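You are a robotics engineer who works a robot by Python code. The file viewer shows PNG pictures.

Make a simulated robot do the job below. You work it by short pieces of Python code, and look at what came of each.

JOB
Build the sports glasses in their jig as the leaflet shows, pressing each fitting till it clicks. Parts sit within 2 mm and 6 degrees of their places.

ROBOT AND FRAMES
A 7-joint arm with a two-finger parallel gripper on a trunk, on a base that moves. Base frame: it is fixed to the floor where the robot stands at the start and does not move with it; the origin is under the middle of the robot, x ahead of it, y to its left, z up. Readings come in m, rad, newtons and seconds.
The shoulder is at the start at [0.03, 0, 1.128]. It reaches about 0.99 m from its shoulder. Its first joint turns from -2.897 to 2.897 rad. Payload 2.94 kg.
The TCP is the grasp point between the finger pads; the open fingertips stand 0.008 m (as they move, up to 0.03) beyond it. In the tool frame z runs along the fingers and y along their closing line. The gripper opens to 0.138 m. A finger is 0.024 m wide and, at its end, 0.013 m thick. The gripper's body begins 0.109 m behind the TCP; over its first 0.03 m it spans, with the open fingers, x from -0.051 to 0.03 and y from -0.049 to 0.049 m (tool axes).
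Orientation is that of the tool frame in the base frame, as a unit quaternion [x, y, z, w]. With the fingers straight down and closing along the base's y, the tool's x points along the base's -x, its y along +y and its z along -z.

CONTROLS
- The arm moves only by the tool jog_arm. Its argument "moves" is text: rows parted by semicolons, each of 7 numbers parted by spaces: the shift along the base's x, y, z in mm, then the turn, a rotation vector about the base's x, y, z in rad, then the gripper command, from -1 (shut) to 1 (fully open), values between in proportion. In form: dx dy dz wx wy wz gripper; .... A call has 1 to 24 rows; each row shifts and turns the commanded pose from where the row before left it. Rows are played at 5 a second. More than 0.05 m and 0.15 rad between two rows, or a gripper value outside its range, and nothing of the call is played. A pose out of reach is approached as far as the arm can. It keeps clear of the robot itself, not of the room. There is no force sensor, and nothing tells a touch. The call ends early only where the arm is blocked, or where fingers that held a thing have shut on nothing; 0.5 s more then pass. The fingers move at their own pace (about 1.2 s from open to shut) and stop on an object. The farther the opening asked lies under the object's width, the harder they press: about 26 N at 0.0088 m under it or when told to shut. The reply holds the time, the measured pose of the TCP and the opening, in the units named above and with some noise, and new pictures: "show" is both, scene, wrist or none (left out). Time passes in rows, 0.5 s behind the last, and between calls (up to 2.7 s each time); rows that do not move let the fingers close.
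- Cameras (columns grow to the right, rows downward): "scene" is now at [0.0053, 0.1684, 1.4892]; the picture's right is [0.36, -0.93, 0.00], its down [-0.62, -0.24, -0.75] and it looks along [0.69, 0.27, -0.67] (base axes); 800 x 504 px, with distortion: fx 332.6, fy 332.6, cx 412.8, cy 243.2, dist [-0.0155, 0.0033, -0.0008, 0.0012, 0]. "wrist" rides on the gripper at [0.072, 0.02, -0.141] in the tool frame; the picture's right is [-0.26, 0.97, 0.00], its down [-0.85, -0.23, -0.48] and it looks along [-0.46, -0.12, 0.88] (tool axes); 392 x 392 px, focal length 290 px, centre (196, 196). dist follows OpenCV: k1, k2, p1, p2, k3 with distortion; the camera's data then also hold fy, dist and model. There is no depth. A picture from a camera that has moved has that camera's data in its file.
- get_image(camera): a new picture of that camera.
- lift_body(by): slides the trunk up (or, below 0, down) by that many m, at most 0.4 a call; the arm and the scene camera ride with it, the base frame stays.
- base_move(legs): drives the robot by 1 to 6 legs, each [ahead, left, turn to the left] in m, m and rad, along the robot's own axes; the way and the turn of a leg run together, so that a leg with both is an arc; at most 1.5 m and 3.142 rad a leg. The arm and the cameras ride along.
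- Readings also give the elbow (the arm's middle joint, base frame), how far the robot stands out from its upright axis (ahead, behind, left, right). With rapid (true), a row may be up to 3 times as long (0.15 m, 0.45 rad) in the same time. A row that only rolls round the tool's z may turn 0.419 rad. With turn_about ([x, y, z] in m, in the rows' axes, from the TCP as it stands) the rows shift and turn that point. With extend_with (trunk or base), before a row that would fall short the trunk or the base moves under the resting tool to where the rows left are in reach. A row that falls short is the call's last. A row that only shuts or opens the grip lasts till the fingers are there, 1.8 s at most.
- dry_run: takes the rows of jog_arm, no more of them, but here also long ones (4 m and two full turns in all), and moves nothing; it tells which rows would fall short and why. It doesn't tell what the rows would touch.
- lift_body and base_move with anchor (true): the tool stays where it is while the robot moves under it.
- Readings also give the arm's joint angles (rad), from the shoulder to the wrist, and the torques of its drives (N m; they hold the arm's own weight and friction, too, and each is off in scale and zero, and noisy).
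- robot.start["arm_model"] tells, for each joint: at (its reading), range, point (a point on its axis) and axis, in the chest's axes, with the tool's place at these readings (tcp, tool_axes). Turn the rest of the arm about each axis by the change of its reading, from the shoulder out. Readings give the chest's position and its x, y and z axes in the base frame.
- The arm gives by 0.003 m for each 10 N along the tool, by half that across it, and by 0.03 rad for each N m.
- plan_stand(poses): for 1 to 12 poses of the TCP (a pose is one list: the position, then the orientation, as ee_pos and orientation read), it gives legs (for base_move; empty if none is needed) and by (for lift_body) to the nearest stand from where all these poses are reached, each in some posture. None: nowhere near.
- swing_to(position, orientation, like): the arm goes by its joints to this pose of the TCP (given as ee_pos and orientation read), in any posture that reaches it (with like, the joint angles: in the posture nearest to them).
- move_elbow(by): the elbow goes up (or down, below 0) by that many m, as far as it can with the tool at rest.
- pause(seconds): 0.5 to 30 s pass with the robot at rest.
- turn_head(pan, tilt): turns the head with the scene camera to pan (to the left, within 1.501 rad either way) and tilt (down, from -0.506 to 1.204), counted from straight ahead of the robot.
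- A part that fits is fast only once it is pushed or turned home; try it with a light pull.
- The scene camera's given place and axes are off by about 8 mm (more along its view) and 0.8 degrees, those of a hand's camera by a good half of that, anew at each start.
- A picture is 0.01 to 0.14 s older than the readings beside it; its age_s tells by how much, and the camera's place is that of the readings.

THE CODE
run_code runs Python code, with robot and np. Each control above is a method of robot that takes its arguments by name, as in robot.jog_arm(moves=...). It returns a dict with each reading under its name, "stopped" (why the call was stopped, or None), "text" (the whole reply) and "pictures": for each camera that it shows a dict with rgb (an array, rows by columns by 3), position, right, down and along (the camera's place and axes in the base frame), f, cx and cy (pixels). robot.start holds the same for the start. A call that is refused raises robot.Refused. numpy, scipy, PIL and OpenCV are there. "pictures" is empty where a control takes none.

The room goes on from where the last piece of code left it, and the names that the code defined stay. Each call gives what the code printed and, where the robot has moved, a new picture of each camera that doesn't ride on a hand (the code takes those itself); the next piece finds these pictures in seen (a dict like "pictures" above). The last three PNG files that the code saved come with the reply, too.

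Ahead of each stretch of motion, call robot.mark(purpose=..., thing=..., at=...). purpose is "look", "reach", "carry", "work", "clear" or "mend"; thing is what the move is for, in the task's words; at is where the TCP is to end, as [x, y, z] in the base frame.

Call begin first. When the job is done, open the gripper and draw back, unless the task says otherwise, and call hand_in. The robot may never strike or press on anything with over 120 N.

Request:
begin()

```text
The code runs in /workdir/runs/start0.
clock: 0.0
ee_pos: [0.3002, -0.1873, 1.1232]
orientation: [0.0, 1.0, 0.001, 0.0]
opening: 0.1379
joint angles: [-0.023, -0.148, -0.567, 2.059, -0.086, 1.21, -0.51]
joint torques: [-0.05, -5.3, 0.26, -7.94, 0.02, 0.01, 0.06]
elbow: [0.0037, -0.0196, 1.4885]
trunk travel left (down, up): [-0.348, 0.106]
robot x, y, heading: [-0.0001, 0.0008, 0.002]
stands out: [0.351, 0.283, 0.283, 0.283]
chest position: [0.0001, -0.0003, 1.1284]
chest axes: [[1.0, 0.0, 0.0], [0.0, 1.0, 0.0], [0.0, 0.0, 1.0]]
head pan, tilt: [0.374, 0.73]
at 0 s; pictures: scene
```

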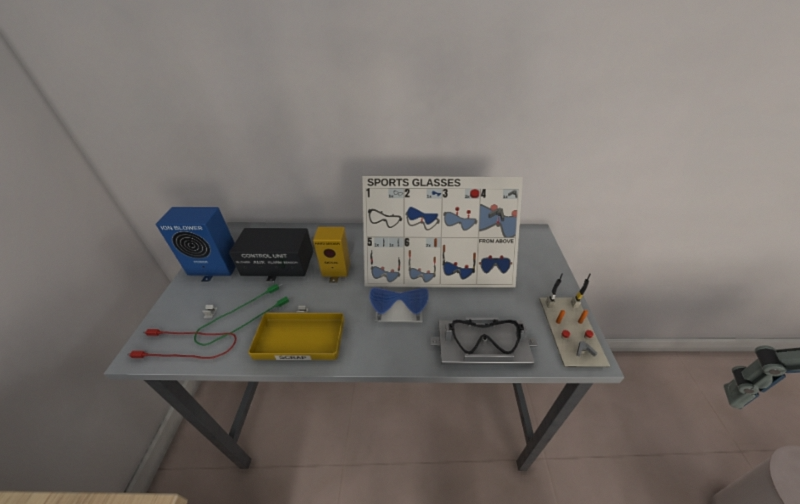

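```python
from PIL import Image
import cv2, json
print({k:v for k,v in robot.start.items() if k not in ('pictures','text')})
p=robot.get_image(camera='scene')
pic=p['pictures']['scene']
print({k:v for k,v in pic.items() if k!='rgb'})
im=Image.fromarray(pic['rgb'])
im.crop((350,165,530,300)).resize((1260,945),Image.LANCZOS).save('a.png')
im.crop((350,260,630,390)).resize((1400,650),Image.LANCZOS).save('b.png')
w=robot.get_image(camera='wrist')['pictures']['wrist']
print({k:v for k,v in w.items() if k!='rgb'})
Image.fromarray(w['rgb']).save('c.png')
```

```text
{'stopped': None, 'clock': 0.0, 'ee_pos': [0.3002, -0.1873, 1.1232], 'orientation': [0.0, 1.0, 0.001, 0.0], 'opening': 0.1379, 'joint angles': [-0.023, -0.148, -0.567, 2.059, -0.086, 1.21, -0.51], 'joint torques': [-0.05, -5.3, 0.26, -7.94, 0.02, 0.01, 0.06], 'elbow': [0.0037, -0.0196, 1.4885], 'trunk travel left (down, up)': [-0.348, 0.106], 'robot x, y, heading': [-0.0001, 0.0008, 0.002], 'stands out': [0.351, 0.283, 0.283, 0.283], 'chest position': [0.0001, -0.0003, 1.1284], 'chest axes': [[1.0, 0.0, 0.0], [0.0, 1.0, 0.0], [0.0, 0.0, 1.0]], 'head pan, tilt': [0.374, 0.73], 'arm_model': {'at': [-0.02304, -0.14888, -0.56741, 2.05949, -0.08535, 1.20934, -0.50929], 'range': [[-2.86234, 2.86234], [-1.46608, 2.05949], [-2.56563, 2.56563], [0.03491, 2.56563], [-2.86234, 2.86234], [-2.00713, 2.00713], [-3.00197, 3.00197]], 'point': [[0.03, 0.0, -0.14], [0.03, 0.0, 0.0], [0.014, -0.0004, 0.1068], [0.0056, -0.019, 0.3603], [0.1061, -0.0784, 0.3525], [0.3005, -0.1869, 0.2683], [0.3005, -0.1869, 0.1983]], 'axis': [[0.0, 0.0, -1.0], [-0.023, 0.9997, 0.0], [-0.1483, -0.0034, 0.9889], [0.512, 0.8553, 0.0797], [0.8167, -0.4559, -0.3538], [0.4875, 0.8731, 0.0001], [-0.0001, 0.0001, -1.0]], 'slides': [False, False, False, False,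 False, False, False], 'tcp': [0.3005, -0.1869, -0.0037], 'tool_axes': [[-1.0, 0.0, 0.0001], [0.0, 1.0, 0.0001], [-0.0001, 0.0001, -1.0]]}}
{'position': array([0.0053, 0.1684, 1.4892]), 'right': array([ 0.3649, -0.931 ,  0.    ]), 'down': array([-0.6204, -0.2432, -0.7456]), 'along': array([ 0.6942,  0.2721, -0.6664]), 'f': 332.6, 'cx': 412.8, 'cy': 243.2, 'fy': 332.6, 'dist': array([-0.0155,  0.0033, -0.0008,  0.0012,  0.    ]), 'model': 'radial', 'age_s': 0.032}
{'position': array([ 0.229 , -0.1674,  1.2648]), 'right': array([0.261 , 0.9654, 0.001 ]), 'down': array([ 0.8494, -0.2301,  0.4749]), 'along': array([ 0.4587, -0.1232, -0.88  ]), 'f': 290.5, 'cx': 196.0, 'cy': 196.0, 'age_s': 0.048}
at 0 s; pictures: a.png, b.png, c.png
```

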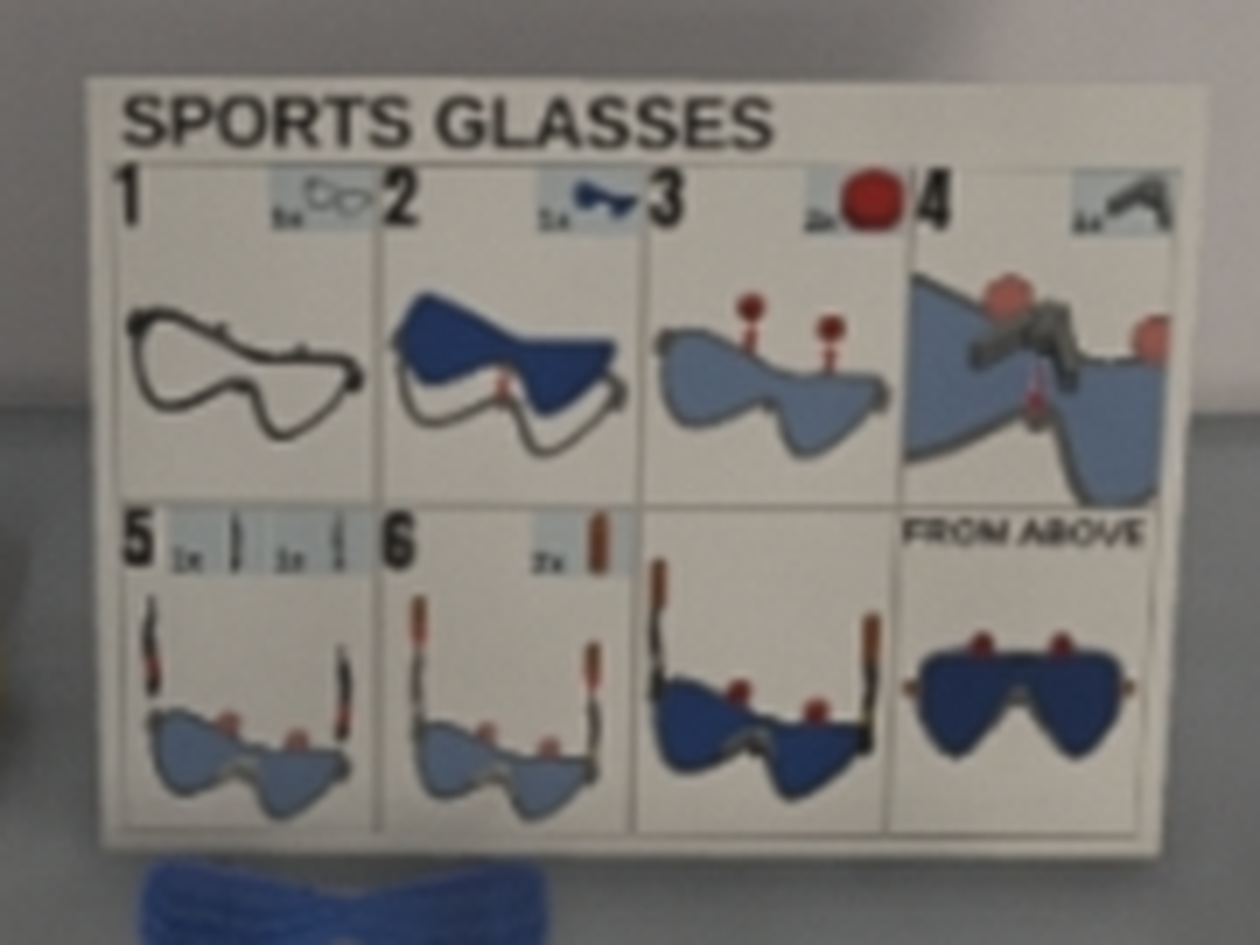

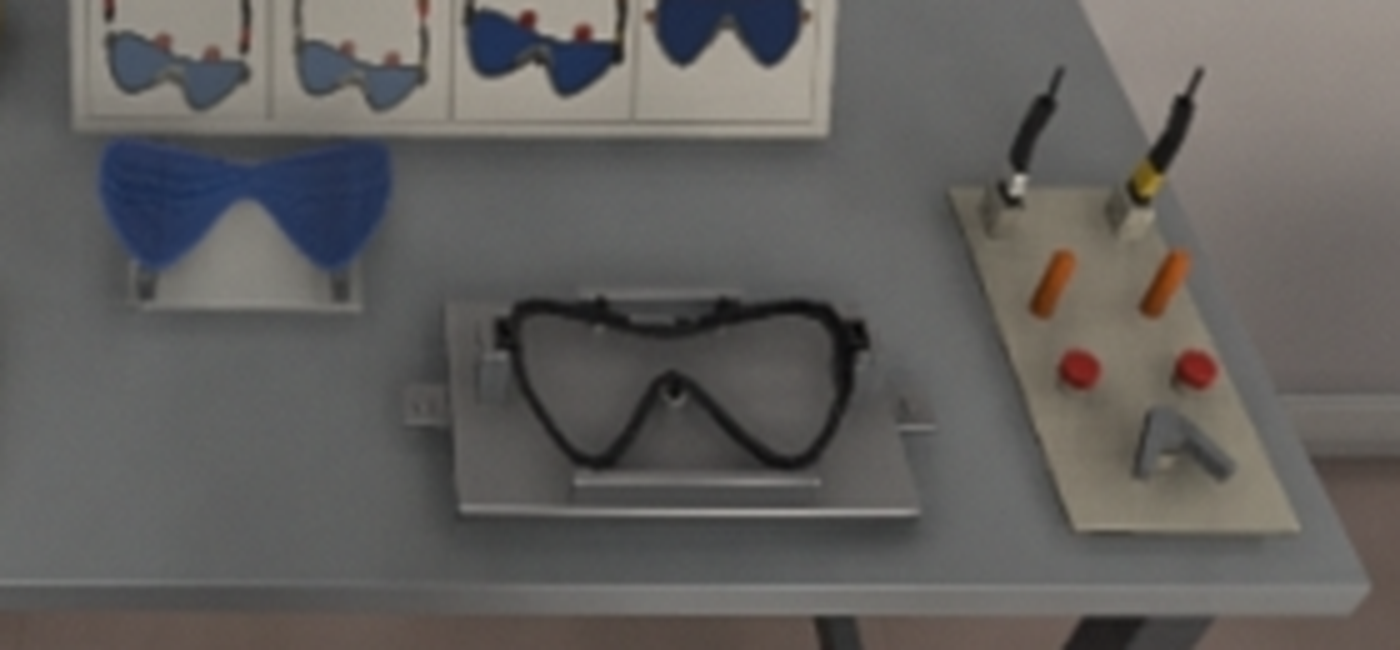

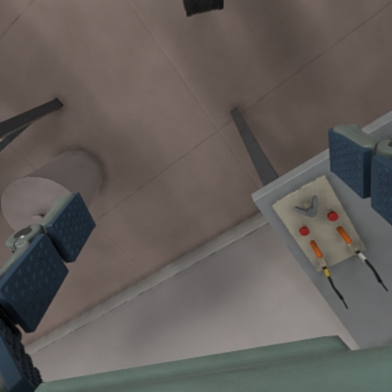

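```python
from scipy.spatial.transform import Rotation as Rot
from scipy.optimize import least_squares
np.set_printoptions(precision=4,suppress=True,linewidth=150)
def KD(c):
    K=np.array([[c['f'],0,c['cx']],[0,c.get('fy',c['f']),c['cy']],[0,0,1.]])
    return K,np.array(c.get('dist',np.zeros(5)),float)
def Rc(c): return np.stack([c['right'],c['down'],c['along']],1)
def ray(c,uv):
    K,D=KD(c)
    n=cv2.undistortPoints(np.array(uv,float).reshape(-1,1,2),K,D).reshape(2)
    d=Rc(c)@np.array([n[0],n[1],1]); return np.array(c['position']),d/np.linalg.norm(d)
def proj(c,P):
    P=np.atleast_2d(np.array(P,float)); K,D=KD(c)
    q=np.linalg.solve(Rc(c),(P-np.array(c['position'])).T).T
    return cv2.projectPoints(np.ascontiguousarray(q),np.zeros(3),np.zeros(3),K,D)[0].reshape(-1,2)
def onz(c,uv,z):
    o,d=ray(c,uv); return o+d*(z-o[2])/d[2]
def tri(obs):
    A=np.zeros((3,3));b=np.zeros(3)
    for c,uv in obs:
        o,d=ray(c,uv);M=np.eye(3)-np.outer(d,d);A+=M;b+=M@o
    P=np.linalg.solve(A,b)
    return P,[np.round(proj(c,P)[0]-np.array(uv),1) for c,uv in obs]
def grab(cam,n=8):
    ps=[robot.get_image(camera=cam) for i in range(n)]
    cs=[p['pictures'][cam] for p in ps]
    c=dict(cs[-1]); c['rgbf']=np.mean([x['rgb'].astype(np.float32) for x in cs],0); c['rgb']=np.clip(c['rgbf']+.5,0,255).astype(np.uint8)
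    for k in ('position','right','down','along'): c[k]=np.mean([x[k] for x in cs],0)
    c['rep']={k:v for k,v in ps[-1].items() if k!='pictures'}
    return c
def crop(c,box,s,name,gain=1.0,grid=0,pts=None,gamma=1.0):
    a=c['rgbf'] if 'rgbf' in c else c['rgb'].astype(np.float32)
    x0,y0,x1,y1=box
    a=cv2.resize(a[y0:y1,x0:x1],None,fx=s,fy=s,interpolation=cv2.INTER_CUBIC)
    a=np.ascontiguousarray(np.clip(255*(np.clip(a*gain,0,255)/255)**gamma,0,255).astype(np.uint8))
    if grid:
        for x in range((x0//grid+1)*grid,x1,grid):
            X=int((x-x0+.5)*s); cv2.line(a,(X,0),(X,8),(0,255,0),1); cv2.putText(a,str(x),(X-12,22),0,0.4,(0,255,0),1)
            for y in range((y0//grid+1)*grid,y1,grid):
                Y=int((y-y0+.5)*s); a[Y-1:Y+1,X-1:X+1]=(0,255,0)
        for y in range((y0//grid+1)*grid,y1,grid):
            Y=int((y-y0+.5)*s); cv2.line(a,(0,Y),(8,Y),(0,255,0),1); cv2.putText(a,str(y),(10,Y+4),0,0.4,(0,255,0),1)
    if pts is not None:
        for u,v in pts:
            cv2.circle(a,(int(round((u-x0+.5)*s)),int(round((v-y0+.5)*s))),2,(255,0,255),-1)
    Image.fromarray(a).save(name)
S0=grab('scene',16); W0=grab('wrist',16)
print(S0['rep'])
crop(S0,(520,260,630,390),9,'a.png',1.4,10)
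crop(W0,(250,160,392,320),7,'b.png',1.4,10)
crop(S0,(355,170,530,295),8,'c.png',1.4)
```

```text
{'stopped': None, 'text': 'taken', 'taken': ''}
at 0 s; pictures: a.png, b.png, c.png
```

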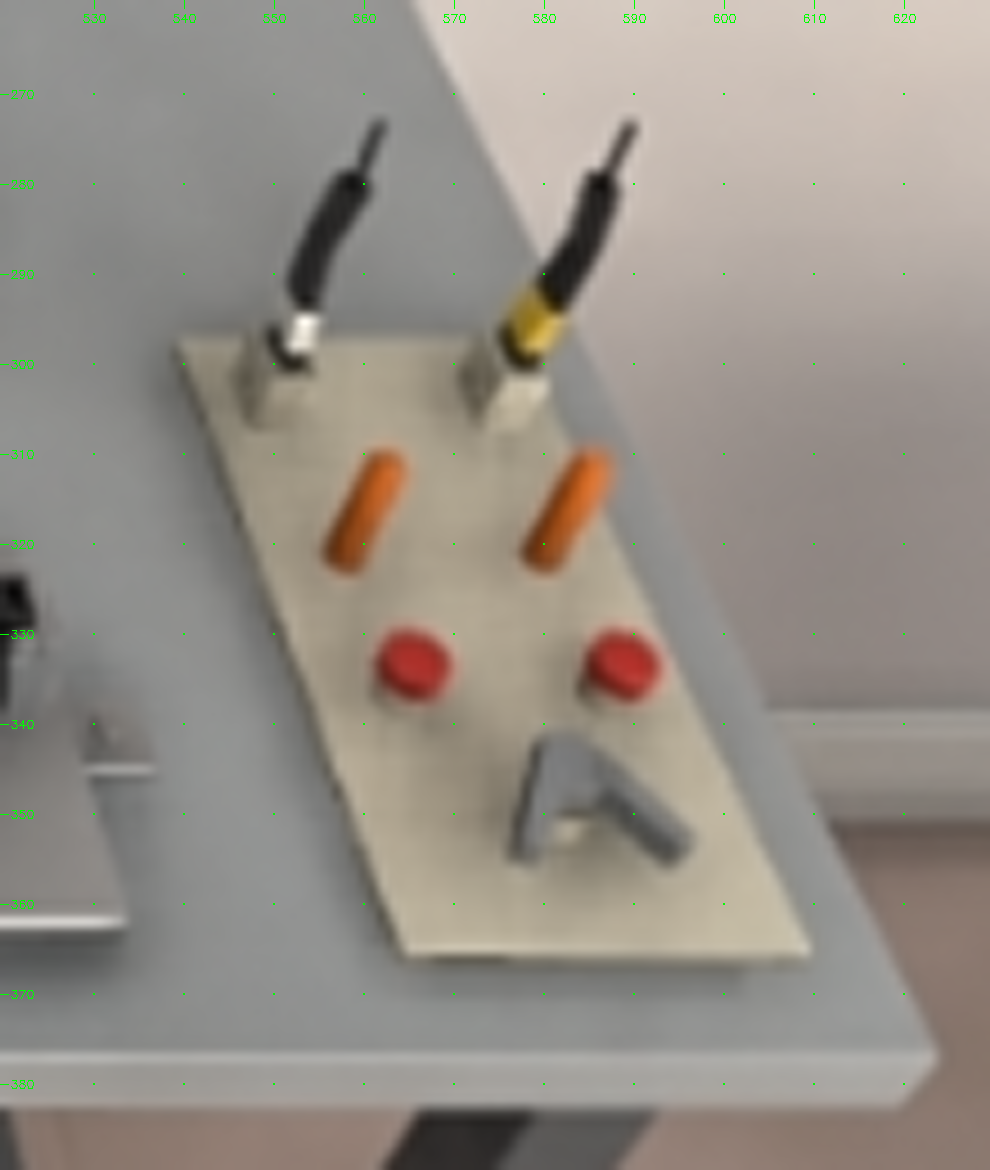

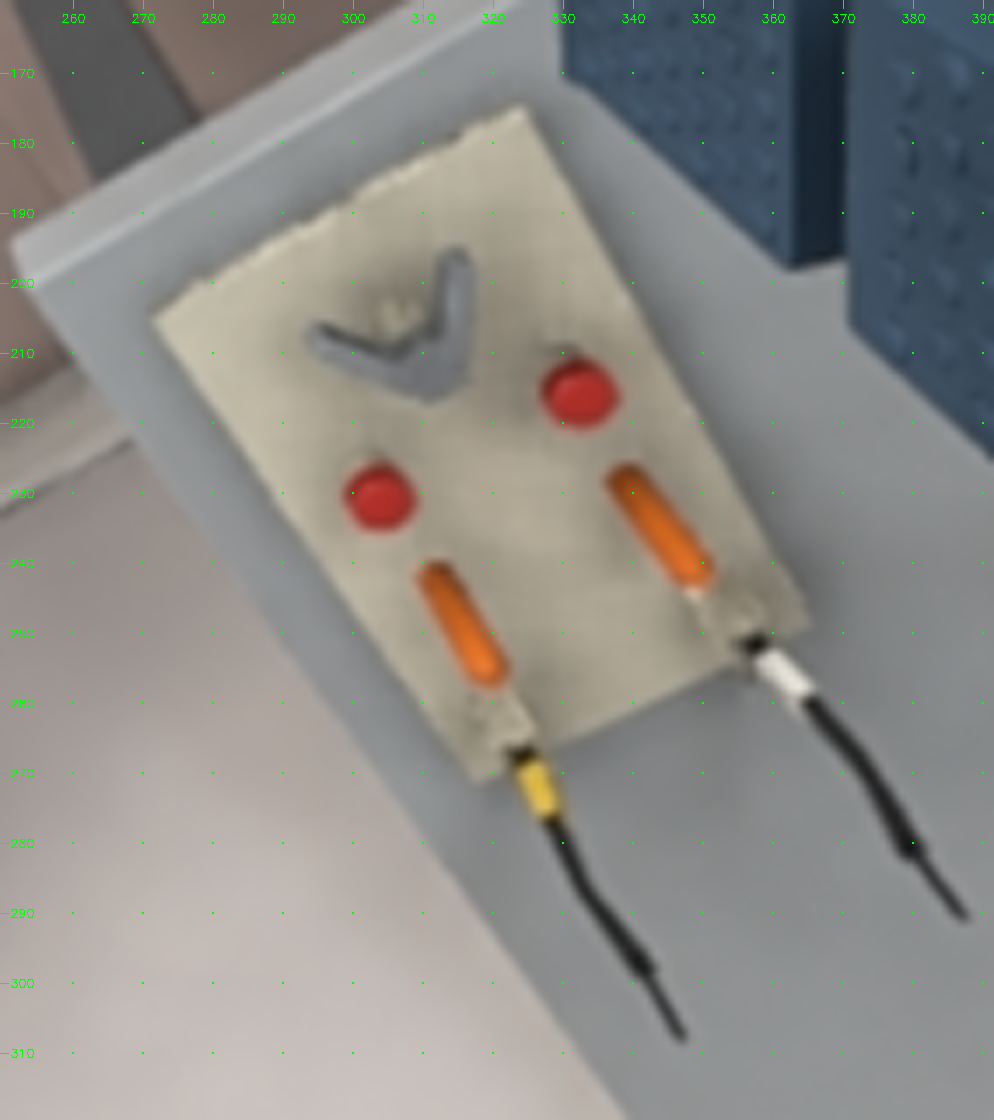

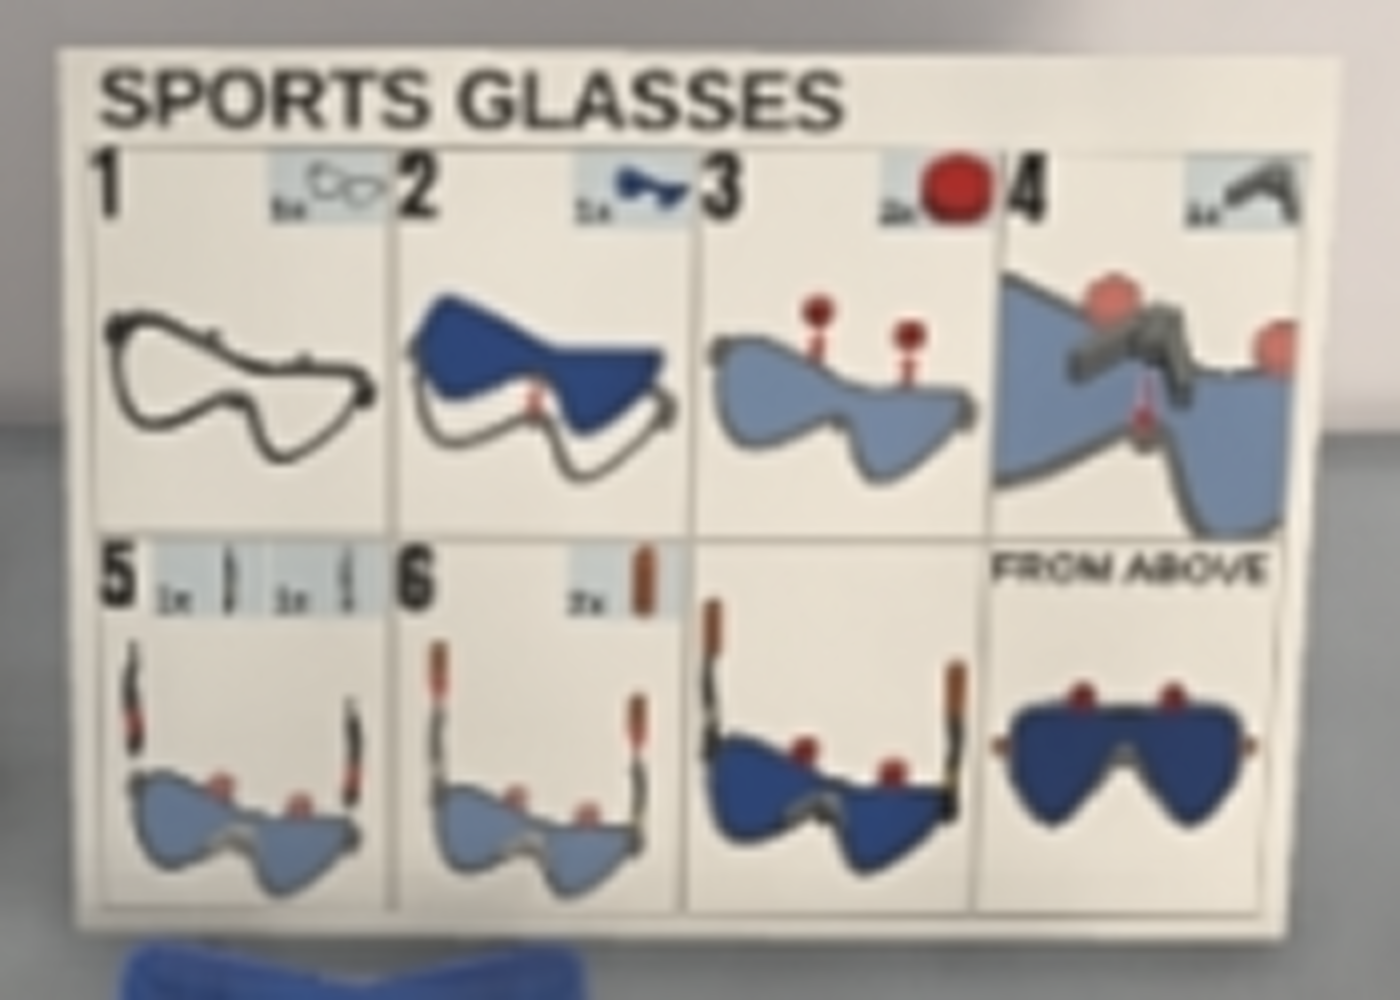

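```python
pairs={'tablecorner':((623.5,376.3),(254,200.5)),'trayFR':((609.5,365.5),(271,205.3)),'trayFL':((564.3,365.3),(324.5,174.8)),'trayBL':((539,297.2),(365.5,249)),
'redL':((565.6,333.3),(332.4,216)),'redR':((588.8,333.4),(303.9,230.6)),'tipW':((561.8,273.2),(387.3,290.7)),'tipY':((589.7,273.4),(347,308)),
'oLtop':((562.6,311.3),(348.8,241.5)),'oRtop':((585.5,311.2),(319.5,255)),'oLbot':((557.6,321.5),(338.8,228.5)),'oRbot':((579.7,321.3),(311.8,242.3))}
for k,(a,b) in pairs.items():
    print(k,*tri([(S0,a),(W0,b)]))
crop(S0,(425,305,545,375),11,'a.png',1.5,10)
crop(S0,(360,275,440,330),14,'b.png',1.5,10)
```

```text
tablecorner [ 0.5019 -0.1335  0.7939] [array([-0.1, -4.1]), array([-1.8, -4.3])]
trayFR [ 0.5172 -0.1051  0.797 ] [array([ 0.2, -4.4]), array([-1.9, -4.8])]
trayFL [ 0.477  -0.0087  0.8032] [array([ 0.2, -4.4]), array([-2.2, -5. ])]
trayBL [0.659  0.061  0.8028] [array([ 1.3, -4.2]), array([-1.8, -5.9])]
redL [ 0.5533 -0.0047  0.8186] [array([ 0.7, -4.3]), array([-2. , -5.5])]
redR [ 0.5735 -0.0563  0.8172] [array([ 0.8, -4.2]), array([-1.7, -5.2])]
tipW [0.6403 0.0357 0.9226] [array([ 1.8, -4.3]), array([-1.9, -7.2])]
tipY [ 0.6643 -0.0265  0.9222] [array([ 2.1, -4.3]), array([-1.3, -7.2])]
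oLtop [0.5938 0.011  0.8459] [array([ 1.2, -4.4]), array([-1.9, -6. ])]
oRtop [ 0.6131 -0.0404  0.8454] [array([ 1.1, -3.9]), array([-1.5, -5.4])]
oLbot [0.5947 0.0111 0.804 ] [array([ 1. , -4.4]), array([-1.9, -5.8])]
oRbot [ 0.6151 -0.0403  0.8036] [array([ 1. , -4.3]), array([-1.6, -5.5])]
at 0 s; pictures: a.png, b.png
```

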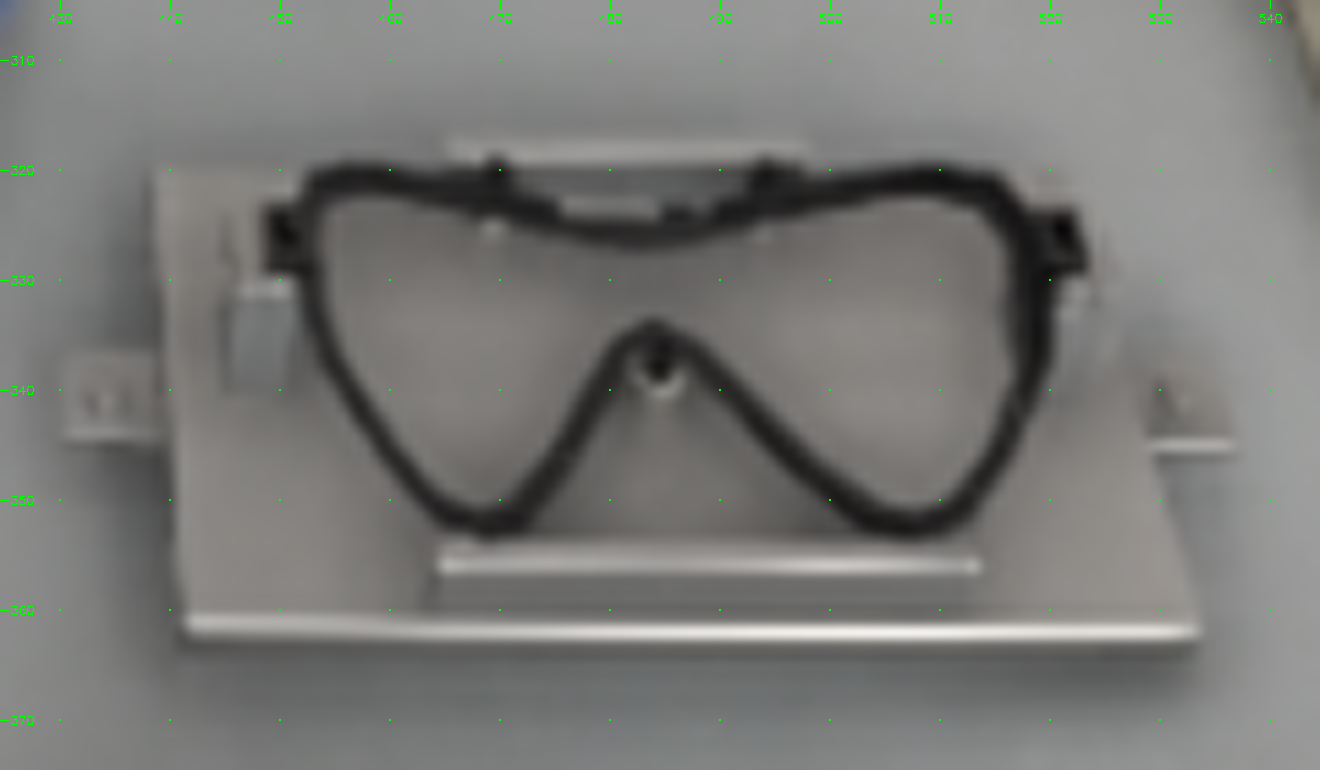

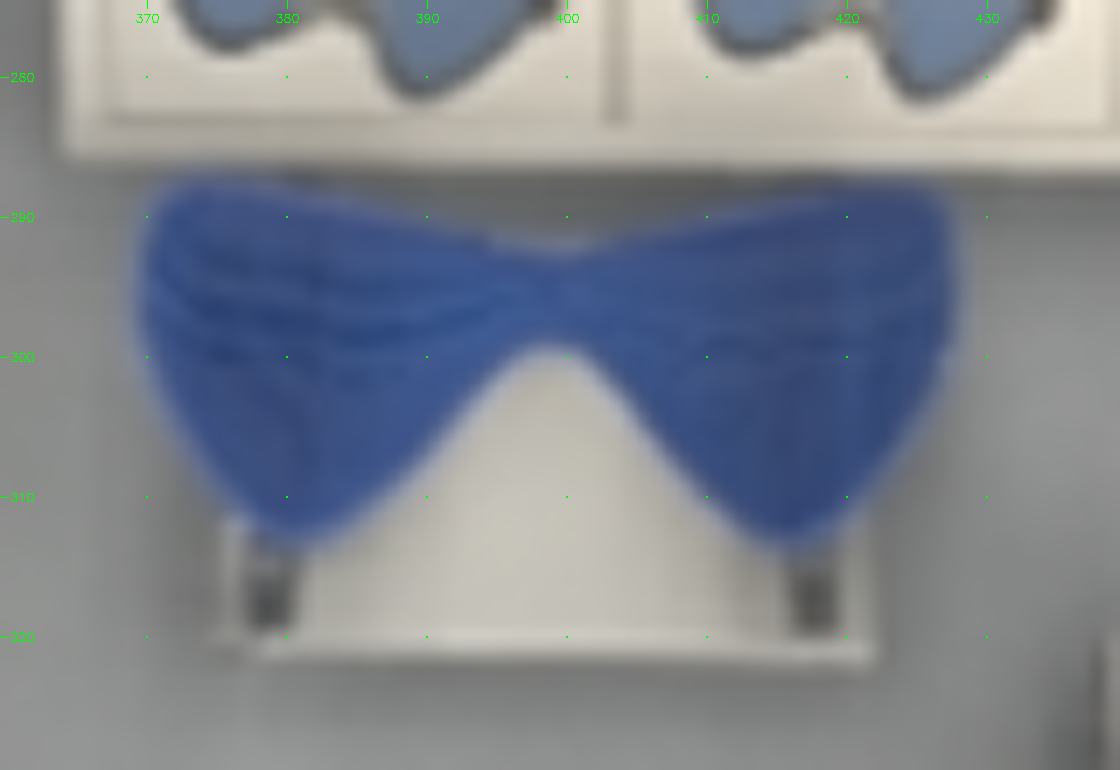

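```python
for i in range(5):
    r=robot.get_image(camera='wrist'); w=r['pictures']['wrist']; print(w['position'],w['right'],w['along'],w['age_s'],np.std(w['rgb']-W0['rgbf']))
print(r.keys())
for k,uv,z in [('tabFL',(106,373),.797),('tabFR',(623.5,376.3),.797),('tabBR',(548,224),.797),('jigFL',(441.5,361),.805),('jigFR',(533.5,362),.805),('jigBL',(438.5,320),.805),('sockL',(450.5,325.5),.83),('sockR',(521,325.5),.83),('nose',(484.3,337.3),.815),('pegL',(469.6,320),.82),('pegR',(494.3,320),.82),('lensL',(369,295),.84),('lensR',(428.5,295),.84),('lensnotch',(398.7,299.3),.82),('lensbrow',(398.9,291.8),.82),('lenstipL',(381,314),.825),('lenstipR',(416,314),.825),('leafBL',(364,286),.80),('leafBR',(516,287.5),.80)]:
    print(k,onz(S0,uv,z))
crop(W0,(0,0,392,392),3,'a.png',1.5,20)
```

```text
[ 0.229  -0.1674  1.2648] [0.261  0.9654 0.001 ] [ 0.4587 -0.1232 -0.88  ] 0.048 0.9705046
[ 0.229  -0.1674  1.2648] [0.261  0.9654 0.001 ] [ 0.4587 -0.1232 -0.88  ] 0.048 1.2626102
[ 0.229  -0.1674  1.2648] [0.261  0.9654 0.001 ] [ 0.4587 -0.1232 -0.88  ] 0.048 1.0826746
[ 0.229  -0.1674  1.2648] [0.261  0.9654 0.001 ] [ 0.4587 -0.1232 -0.88  ] 0.048 0.8374838
[ 0.229  -0.1674  1.2648] [0.261  0.9654 0.001 ] [ 0.4587 -0.1232 -0.88  ] 0.048 0.8363372
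dict_keys(['stopped', 'text', 'taken', 'pictures'])
tabFL [0.0811 0.9227 0.797 ]
tabFR [ 0.4894 -0.1316  0.797 ]
tabBR [0.9807 0.0655 0.797 ]
jigFL [0.3766 0.2458 0.805 ]
jigFR [0.4482 0.0556 0.805 ]
jigBL [0.4776 0.2858 0.805 ]
sockL [0.4559 0.2507 0.83  ]
sockR [0.5157 0.0975 0.83  ]
nose [0.4637 0.1705 0.815 ]
pegL [0.4944 0.2137 0.82  ]
pegR [0.516  0.1584 0.82  ]
lensL [0.4609 0.4645 0.84  ]
lensR [0.5152 0.3262 0.84  ]
lensnotch [0.4901 0.3969 0.82  ]
lensbrow [0.5129 0.4062 0.82  ]
lenstipL [0.4294 0.4174 0.825 ]
lenstipR [0.4604 0.3385 0.825 ]
leafBL [0.5121 0.5097 0.8   ]
leafBR [0.6574 0.1239 0.8   ]
at 0 s; pictures: a.png
```

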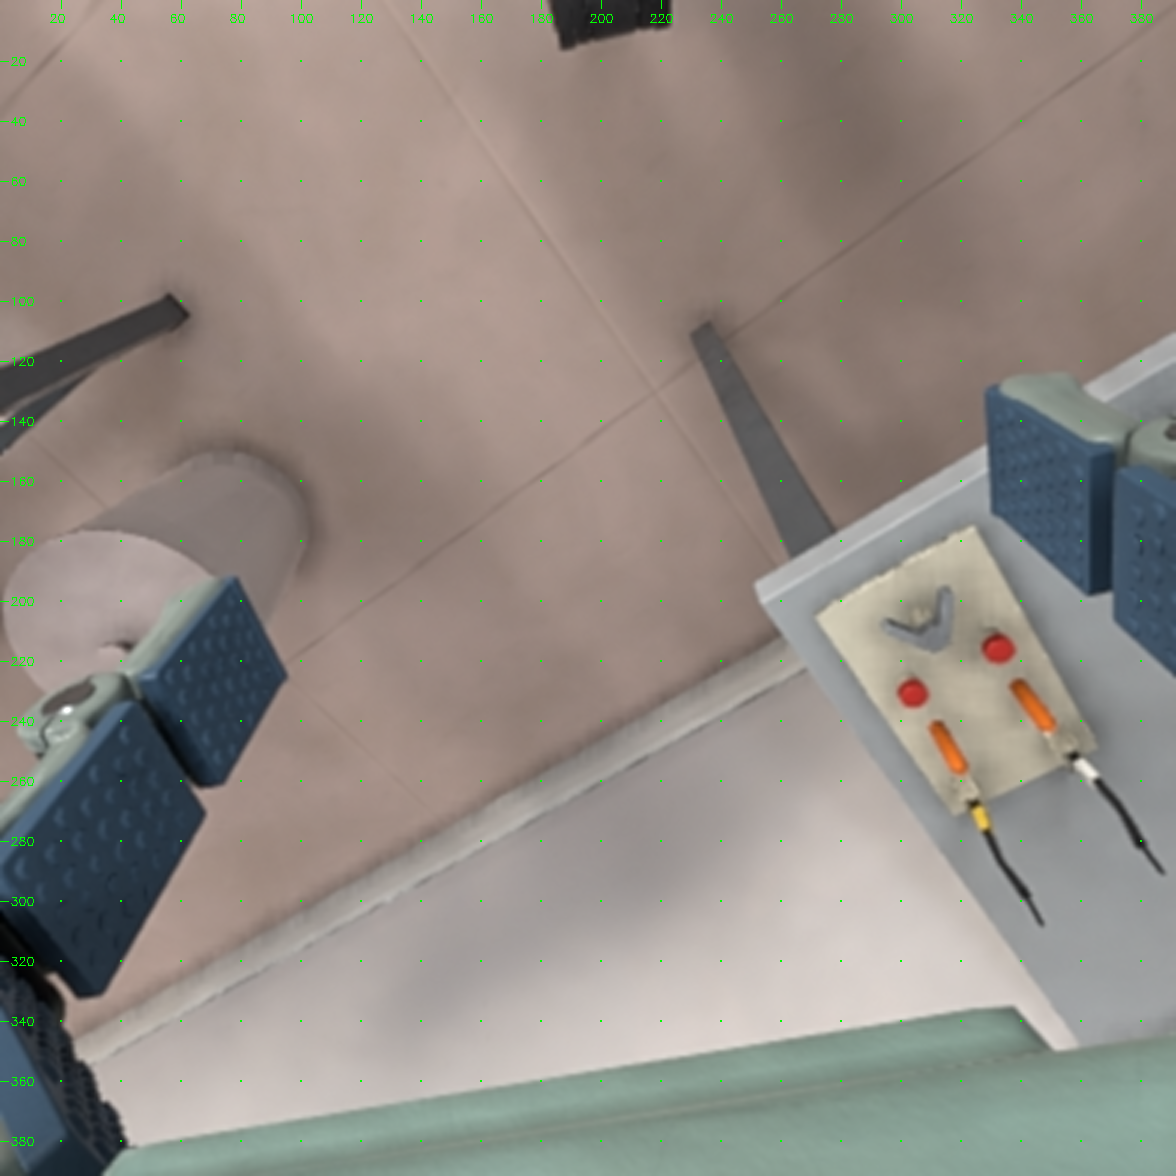

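```python
TH=0.3695
U=np.array([np.cos(TH),np.sin(TH),0]);V=np.array([-np.sin(TH),np.cos(TH),0]);Z=np.array([0,0,1.])
def T2B(u,v,z): return u*U+v*V+z*Z
def B2T(P): P=np.array(P); return np.stack([P@U,P@V,P@Z],-1)
R0=Rot.from_quat([0,1,0,0])
def Rpsi(psi): return Rot.from_rotvec([0,0,psi])*R0
cmd={'p':np.array([0.3005,-0.1872,1.1235]),'R':R0,'g':1.0}
LOG=[]
def gcmd(w): return float(np.clip(w/0.138*2-1,-1,1))
def rows_for(wps):
    # wps: (p,R,g,step) ; returns rows
    p,R,g=cmd['p'].copy(),cmd['R'],cmd['g']; rows=[]
    for wp in wps:
        p1,R1,g1,step=wp
        p1=p if p1 is None else np.array(p1,float); R1=R if R1 is None else R1; g1=g if g1 is None else g1
        rv=(R1*R.inv()).as_rotvec()
        n=int(max(1,np.ceil(np.linalg.norm(p1-p)/step-1e-6),np.ceil(np.linalg.norm(rv)/0.14)))
        for i in range(n): rows.append(list((p1-p)/n*1000)+list(rv/n)+[g+(g1-g)*(i+1)/n])
        p,R,g=p1,R1,g1
    return rows,(p,R,g)
def fmt(rows): return '; '.join(' '.join('%.5f'%x for x in r) for r in rows)
def go(*wps,verbose=True):
    rows,(p,R,g)=rows_for(wps)
    assert len(rows)<=24,len(rows)
    r=robot.jog_arm(moves=fmt(rows))
    cmd.update(p=p,R=R,g=g)
    rr={k:v for k,v in r.items() if k!='pictures'}; rr['cmd']=dict(cmd); LOG.append(rr)
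    if verbose:
        print('t',r['clock'],'stopped',r['stopped'],'ee(T)',B2T(r['ee_pos']),'err mm',B2T((np.array(r['ee_pos'])-p)*1000).round(2),'rot err',B2T((Rot.from_quat(r['orientation'])*R.inv()).as_rotvec()).round(4),'open',r['opening'])
        print('  q',r['joint angles'],'tau',r['joint torques'],'chest',r['chest position'])
        if r['stopped']: print(r['text'])
    return r
def dry(*wps):
    rows,_=rows_for(wps); print(len(rows),robot.dry_run(moves=fmt(rows))['text'])
WV={}
def snap(name,n=8):
    c=grab('wrist',n); c['log']=LOG[-1]; c['cmd']=dict(cmd); WV[name]=c; return c
W0['log']={k:v for k,v in robot.start.items() if k!='pictures'}; W0['cmd']=dict(cmd); WV['w0']=W0
Rt=Rot.from_quat(robot.start['orientation']); pt=np.array(robot.start['ee_pos'])
print(proj(W0,pt+Rt.apply([[.012,.069,.008],[-.012,.069,.008],[.012,-.069,.008],[-.012,-.069,.008]])))
print(B2T([[0.4637,0.1705,0.815],[0.4901,0.3969,0.82],[0.5533,-0.0047,0.8186],[0.6403,0.0357,0.9226],[0.5121,0.5097,0.8],cmd['p']]))
dry((T2B(.47,-.2,1.0),Rpsi(.2),None,.045),(T2B(.5,-.02,.96),Rpsi(.7),None,.045),(T2B(.6,.19,.93),Rpsi(TH+np.pi/2),None,.045))
```

```text
[[315.3784 135.0829]
 [318.467  175.3681]
 [ 75.4668 195.3478]
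 [ 92.8623 228.1278]]
[[ 0.494  -0.0085  0.815 ]
 [ 0.6004  0.1931  0.82  ]
 [ 0.5143 -0.2042  0.8186]
 [ 0.61   -0.198   0.9226]
 [ 0.6616  0.2904  0.8   ]
 [ 0.2126 -0.2831  1.1235]]
21 every row is in reach
at 0 s; pictures: scene
```

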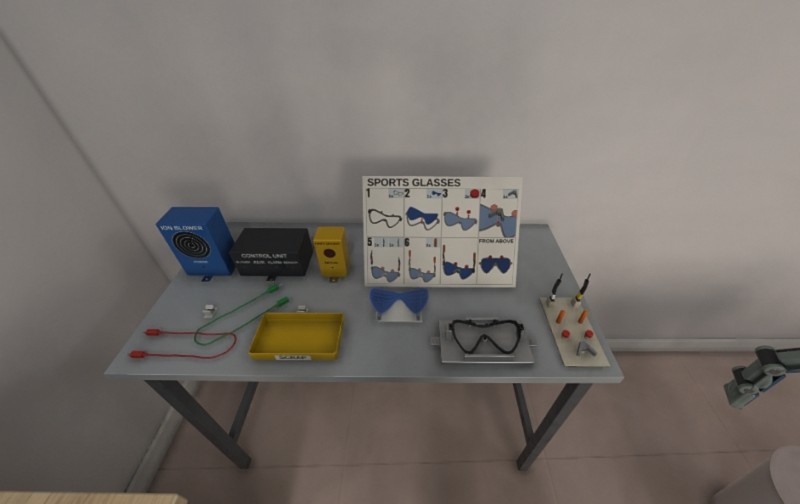

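```python
robot.mark(purpose='reach',thing='lens',at=list(T2B(.6,.193,.86)))
r=go((T2B(.43,-.11,.99),Rpsi(.3),None,.04))
c=snap('w1'); crop(c,(0,0,392,392),3,'a.png',1.5,20)
```

```text
t 2.2 stopped None ee(T) [ 0.4286 -0.1086  0.989 ] err mm [-1.4   1.38 -1.  ] rot err [0.0004 0.002  0.003 ] open 0.1379
  q [-0.318, 0.271, -0.215, 2.023, 0.075, 0.855, -0.241] tau [0.44, -12.89, -0.3, -6.36, 0.07, -0.06, 0.0] chest [0.0001, -0.0003, 1.1284]
at 2 s; pictures: scene, a.png
```

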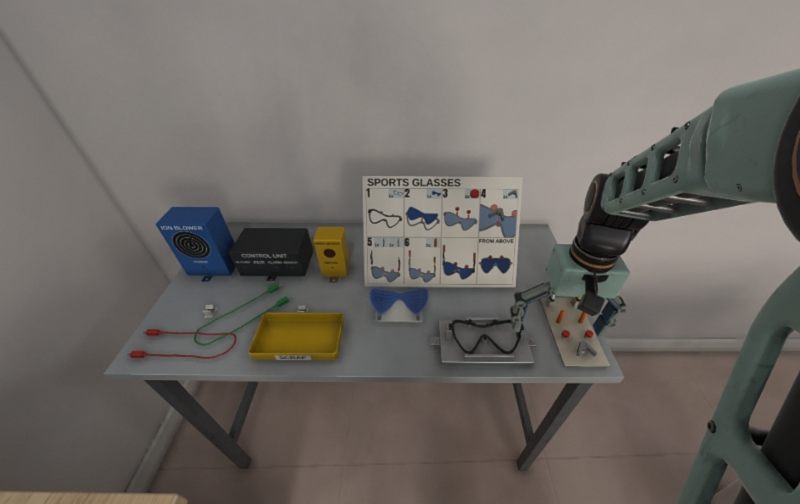

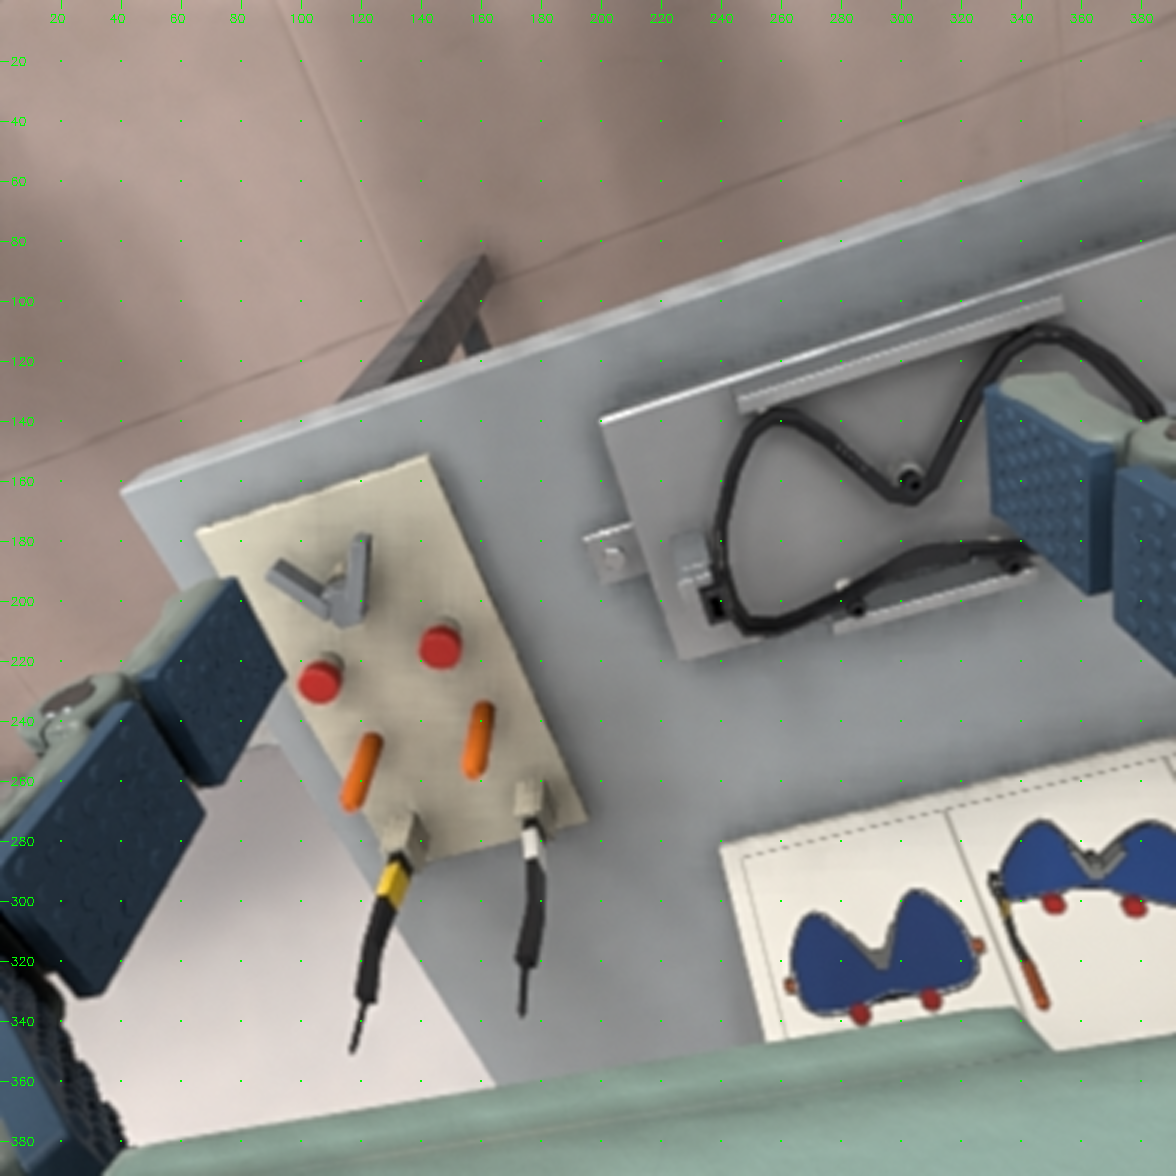

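```python
S1=grab('scene',8)
r=go((T2B(.50,-.005,.915),Rpsi(.55),None,.04))
c=snap('w2'); crop(c,(0,0,392,392),3,'a.png',1.5,20)
S2=grab('scene',8)
```

```text
t 3.5 stopped None ee(T) [ 0.5016 -0.0039  0.9162] err mm [1.64 1.07 1.2 ] rot err [ 0.002  -0.0002  0.003 ] open 0.1379
  q [-0.452, 0.529, -0.086, 1.862, 0.065, 0.752, -0.222] tau [0.19, -15.86, 0.0, -6.23, 0.07, -0.06, -0.03] chest [0.0, -0.0006, 1.1284]
at 3 s; pictures: scene, a.png
```

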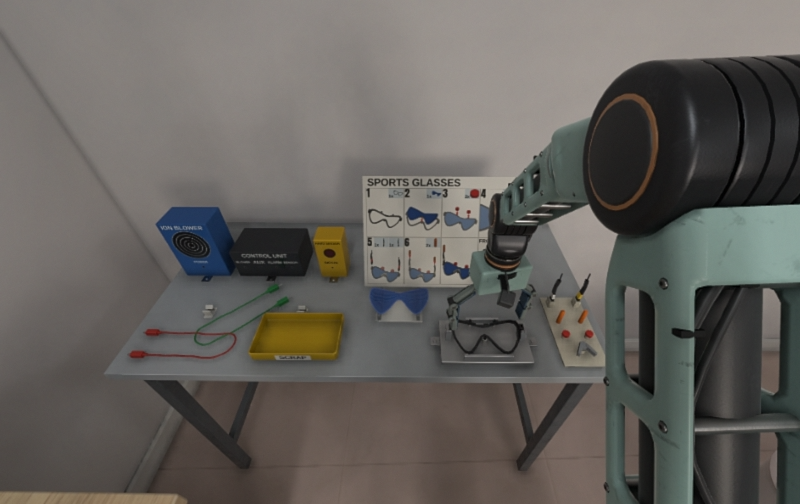

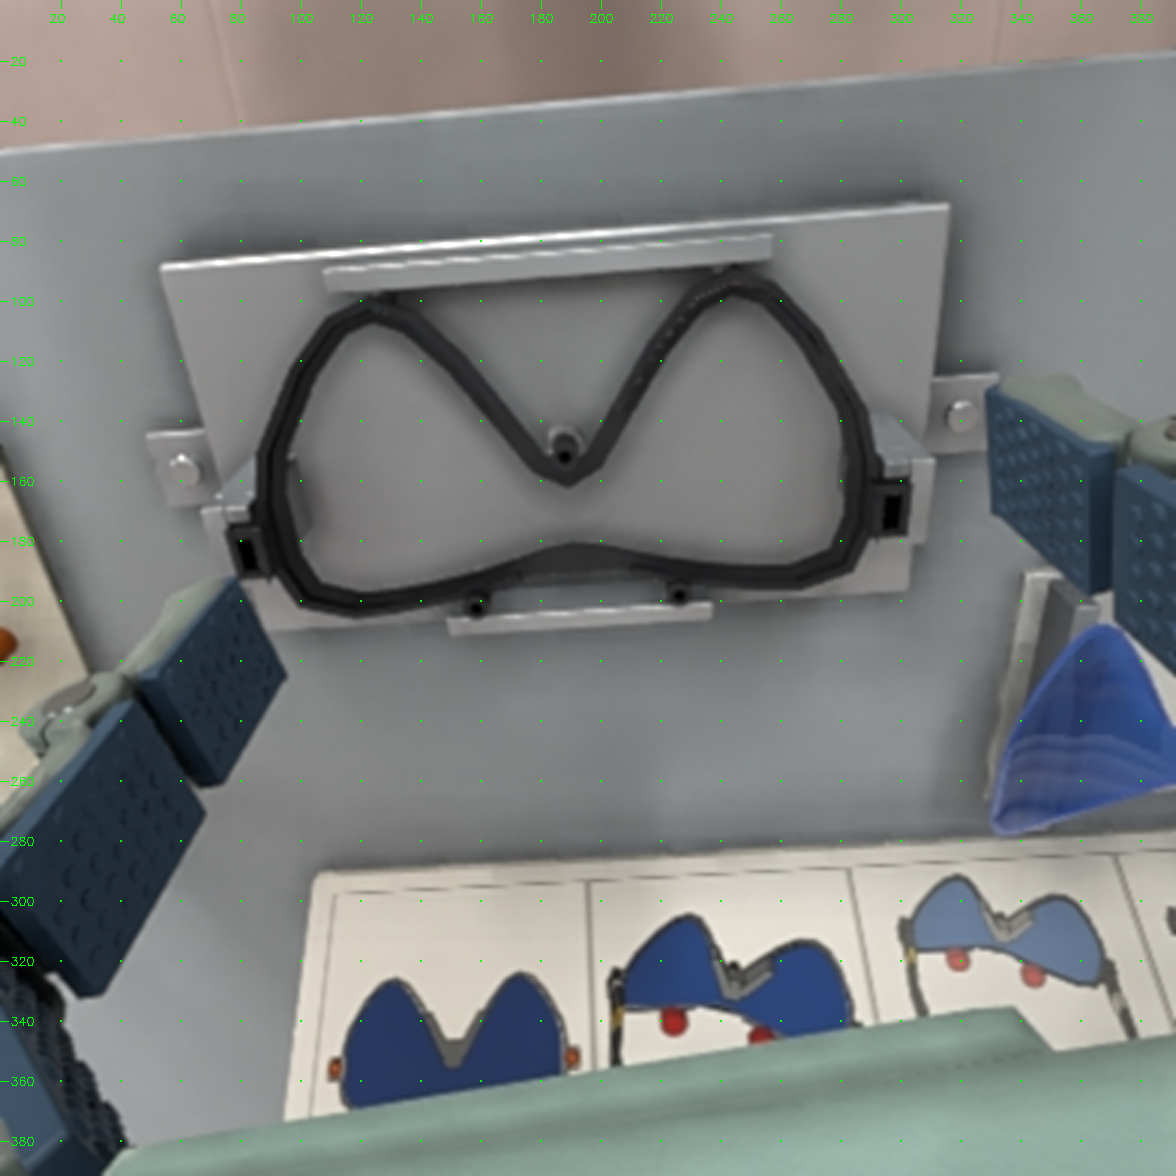

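```python
c=snap('w2',32)
crop(c,(55,85,200,220),8,'a.png',2.2,10,gamma=.6)
crop(c,(175,75,320,210),8,'b.png',2.2,10,gamma=.6)
crop(WV['w1'],(55,140,205,360),6,'c.png',1.6,10,gamma=.8)
```

```text
at 3 s; pictures: a.png, b.png, c.png
```

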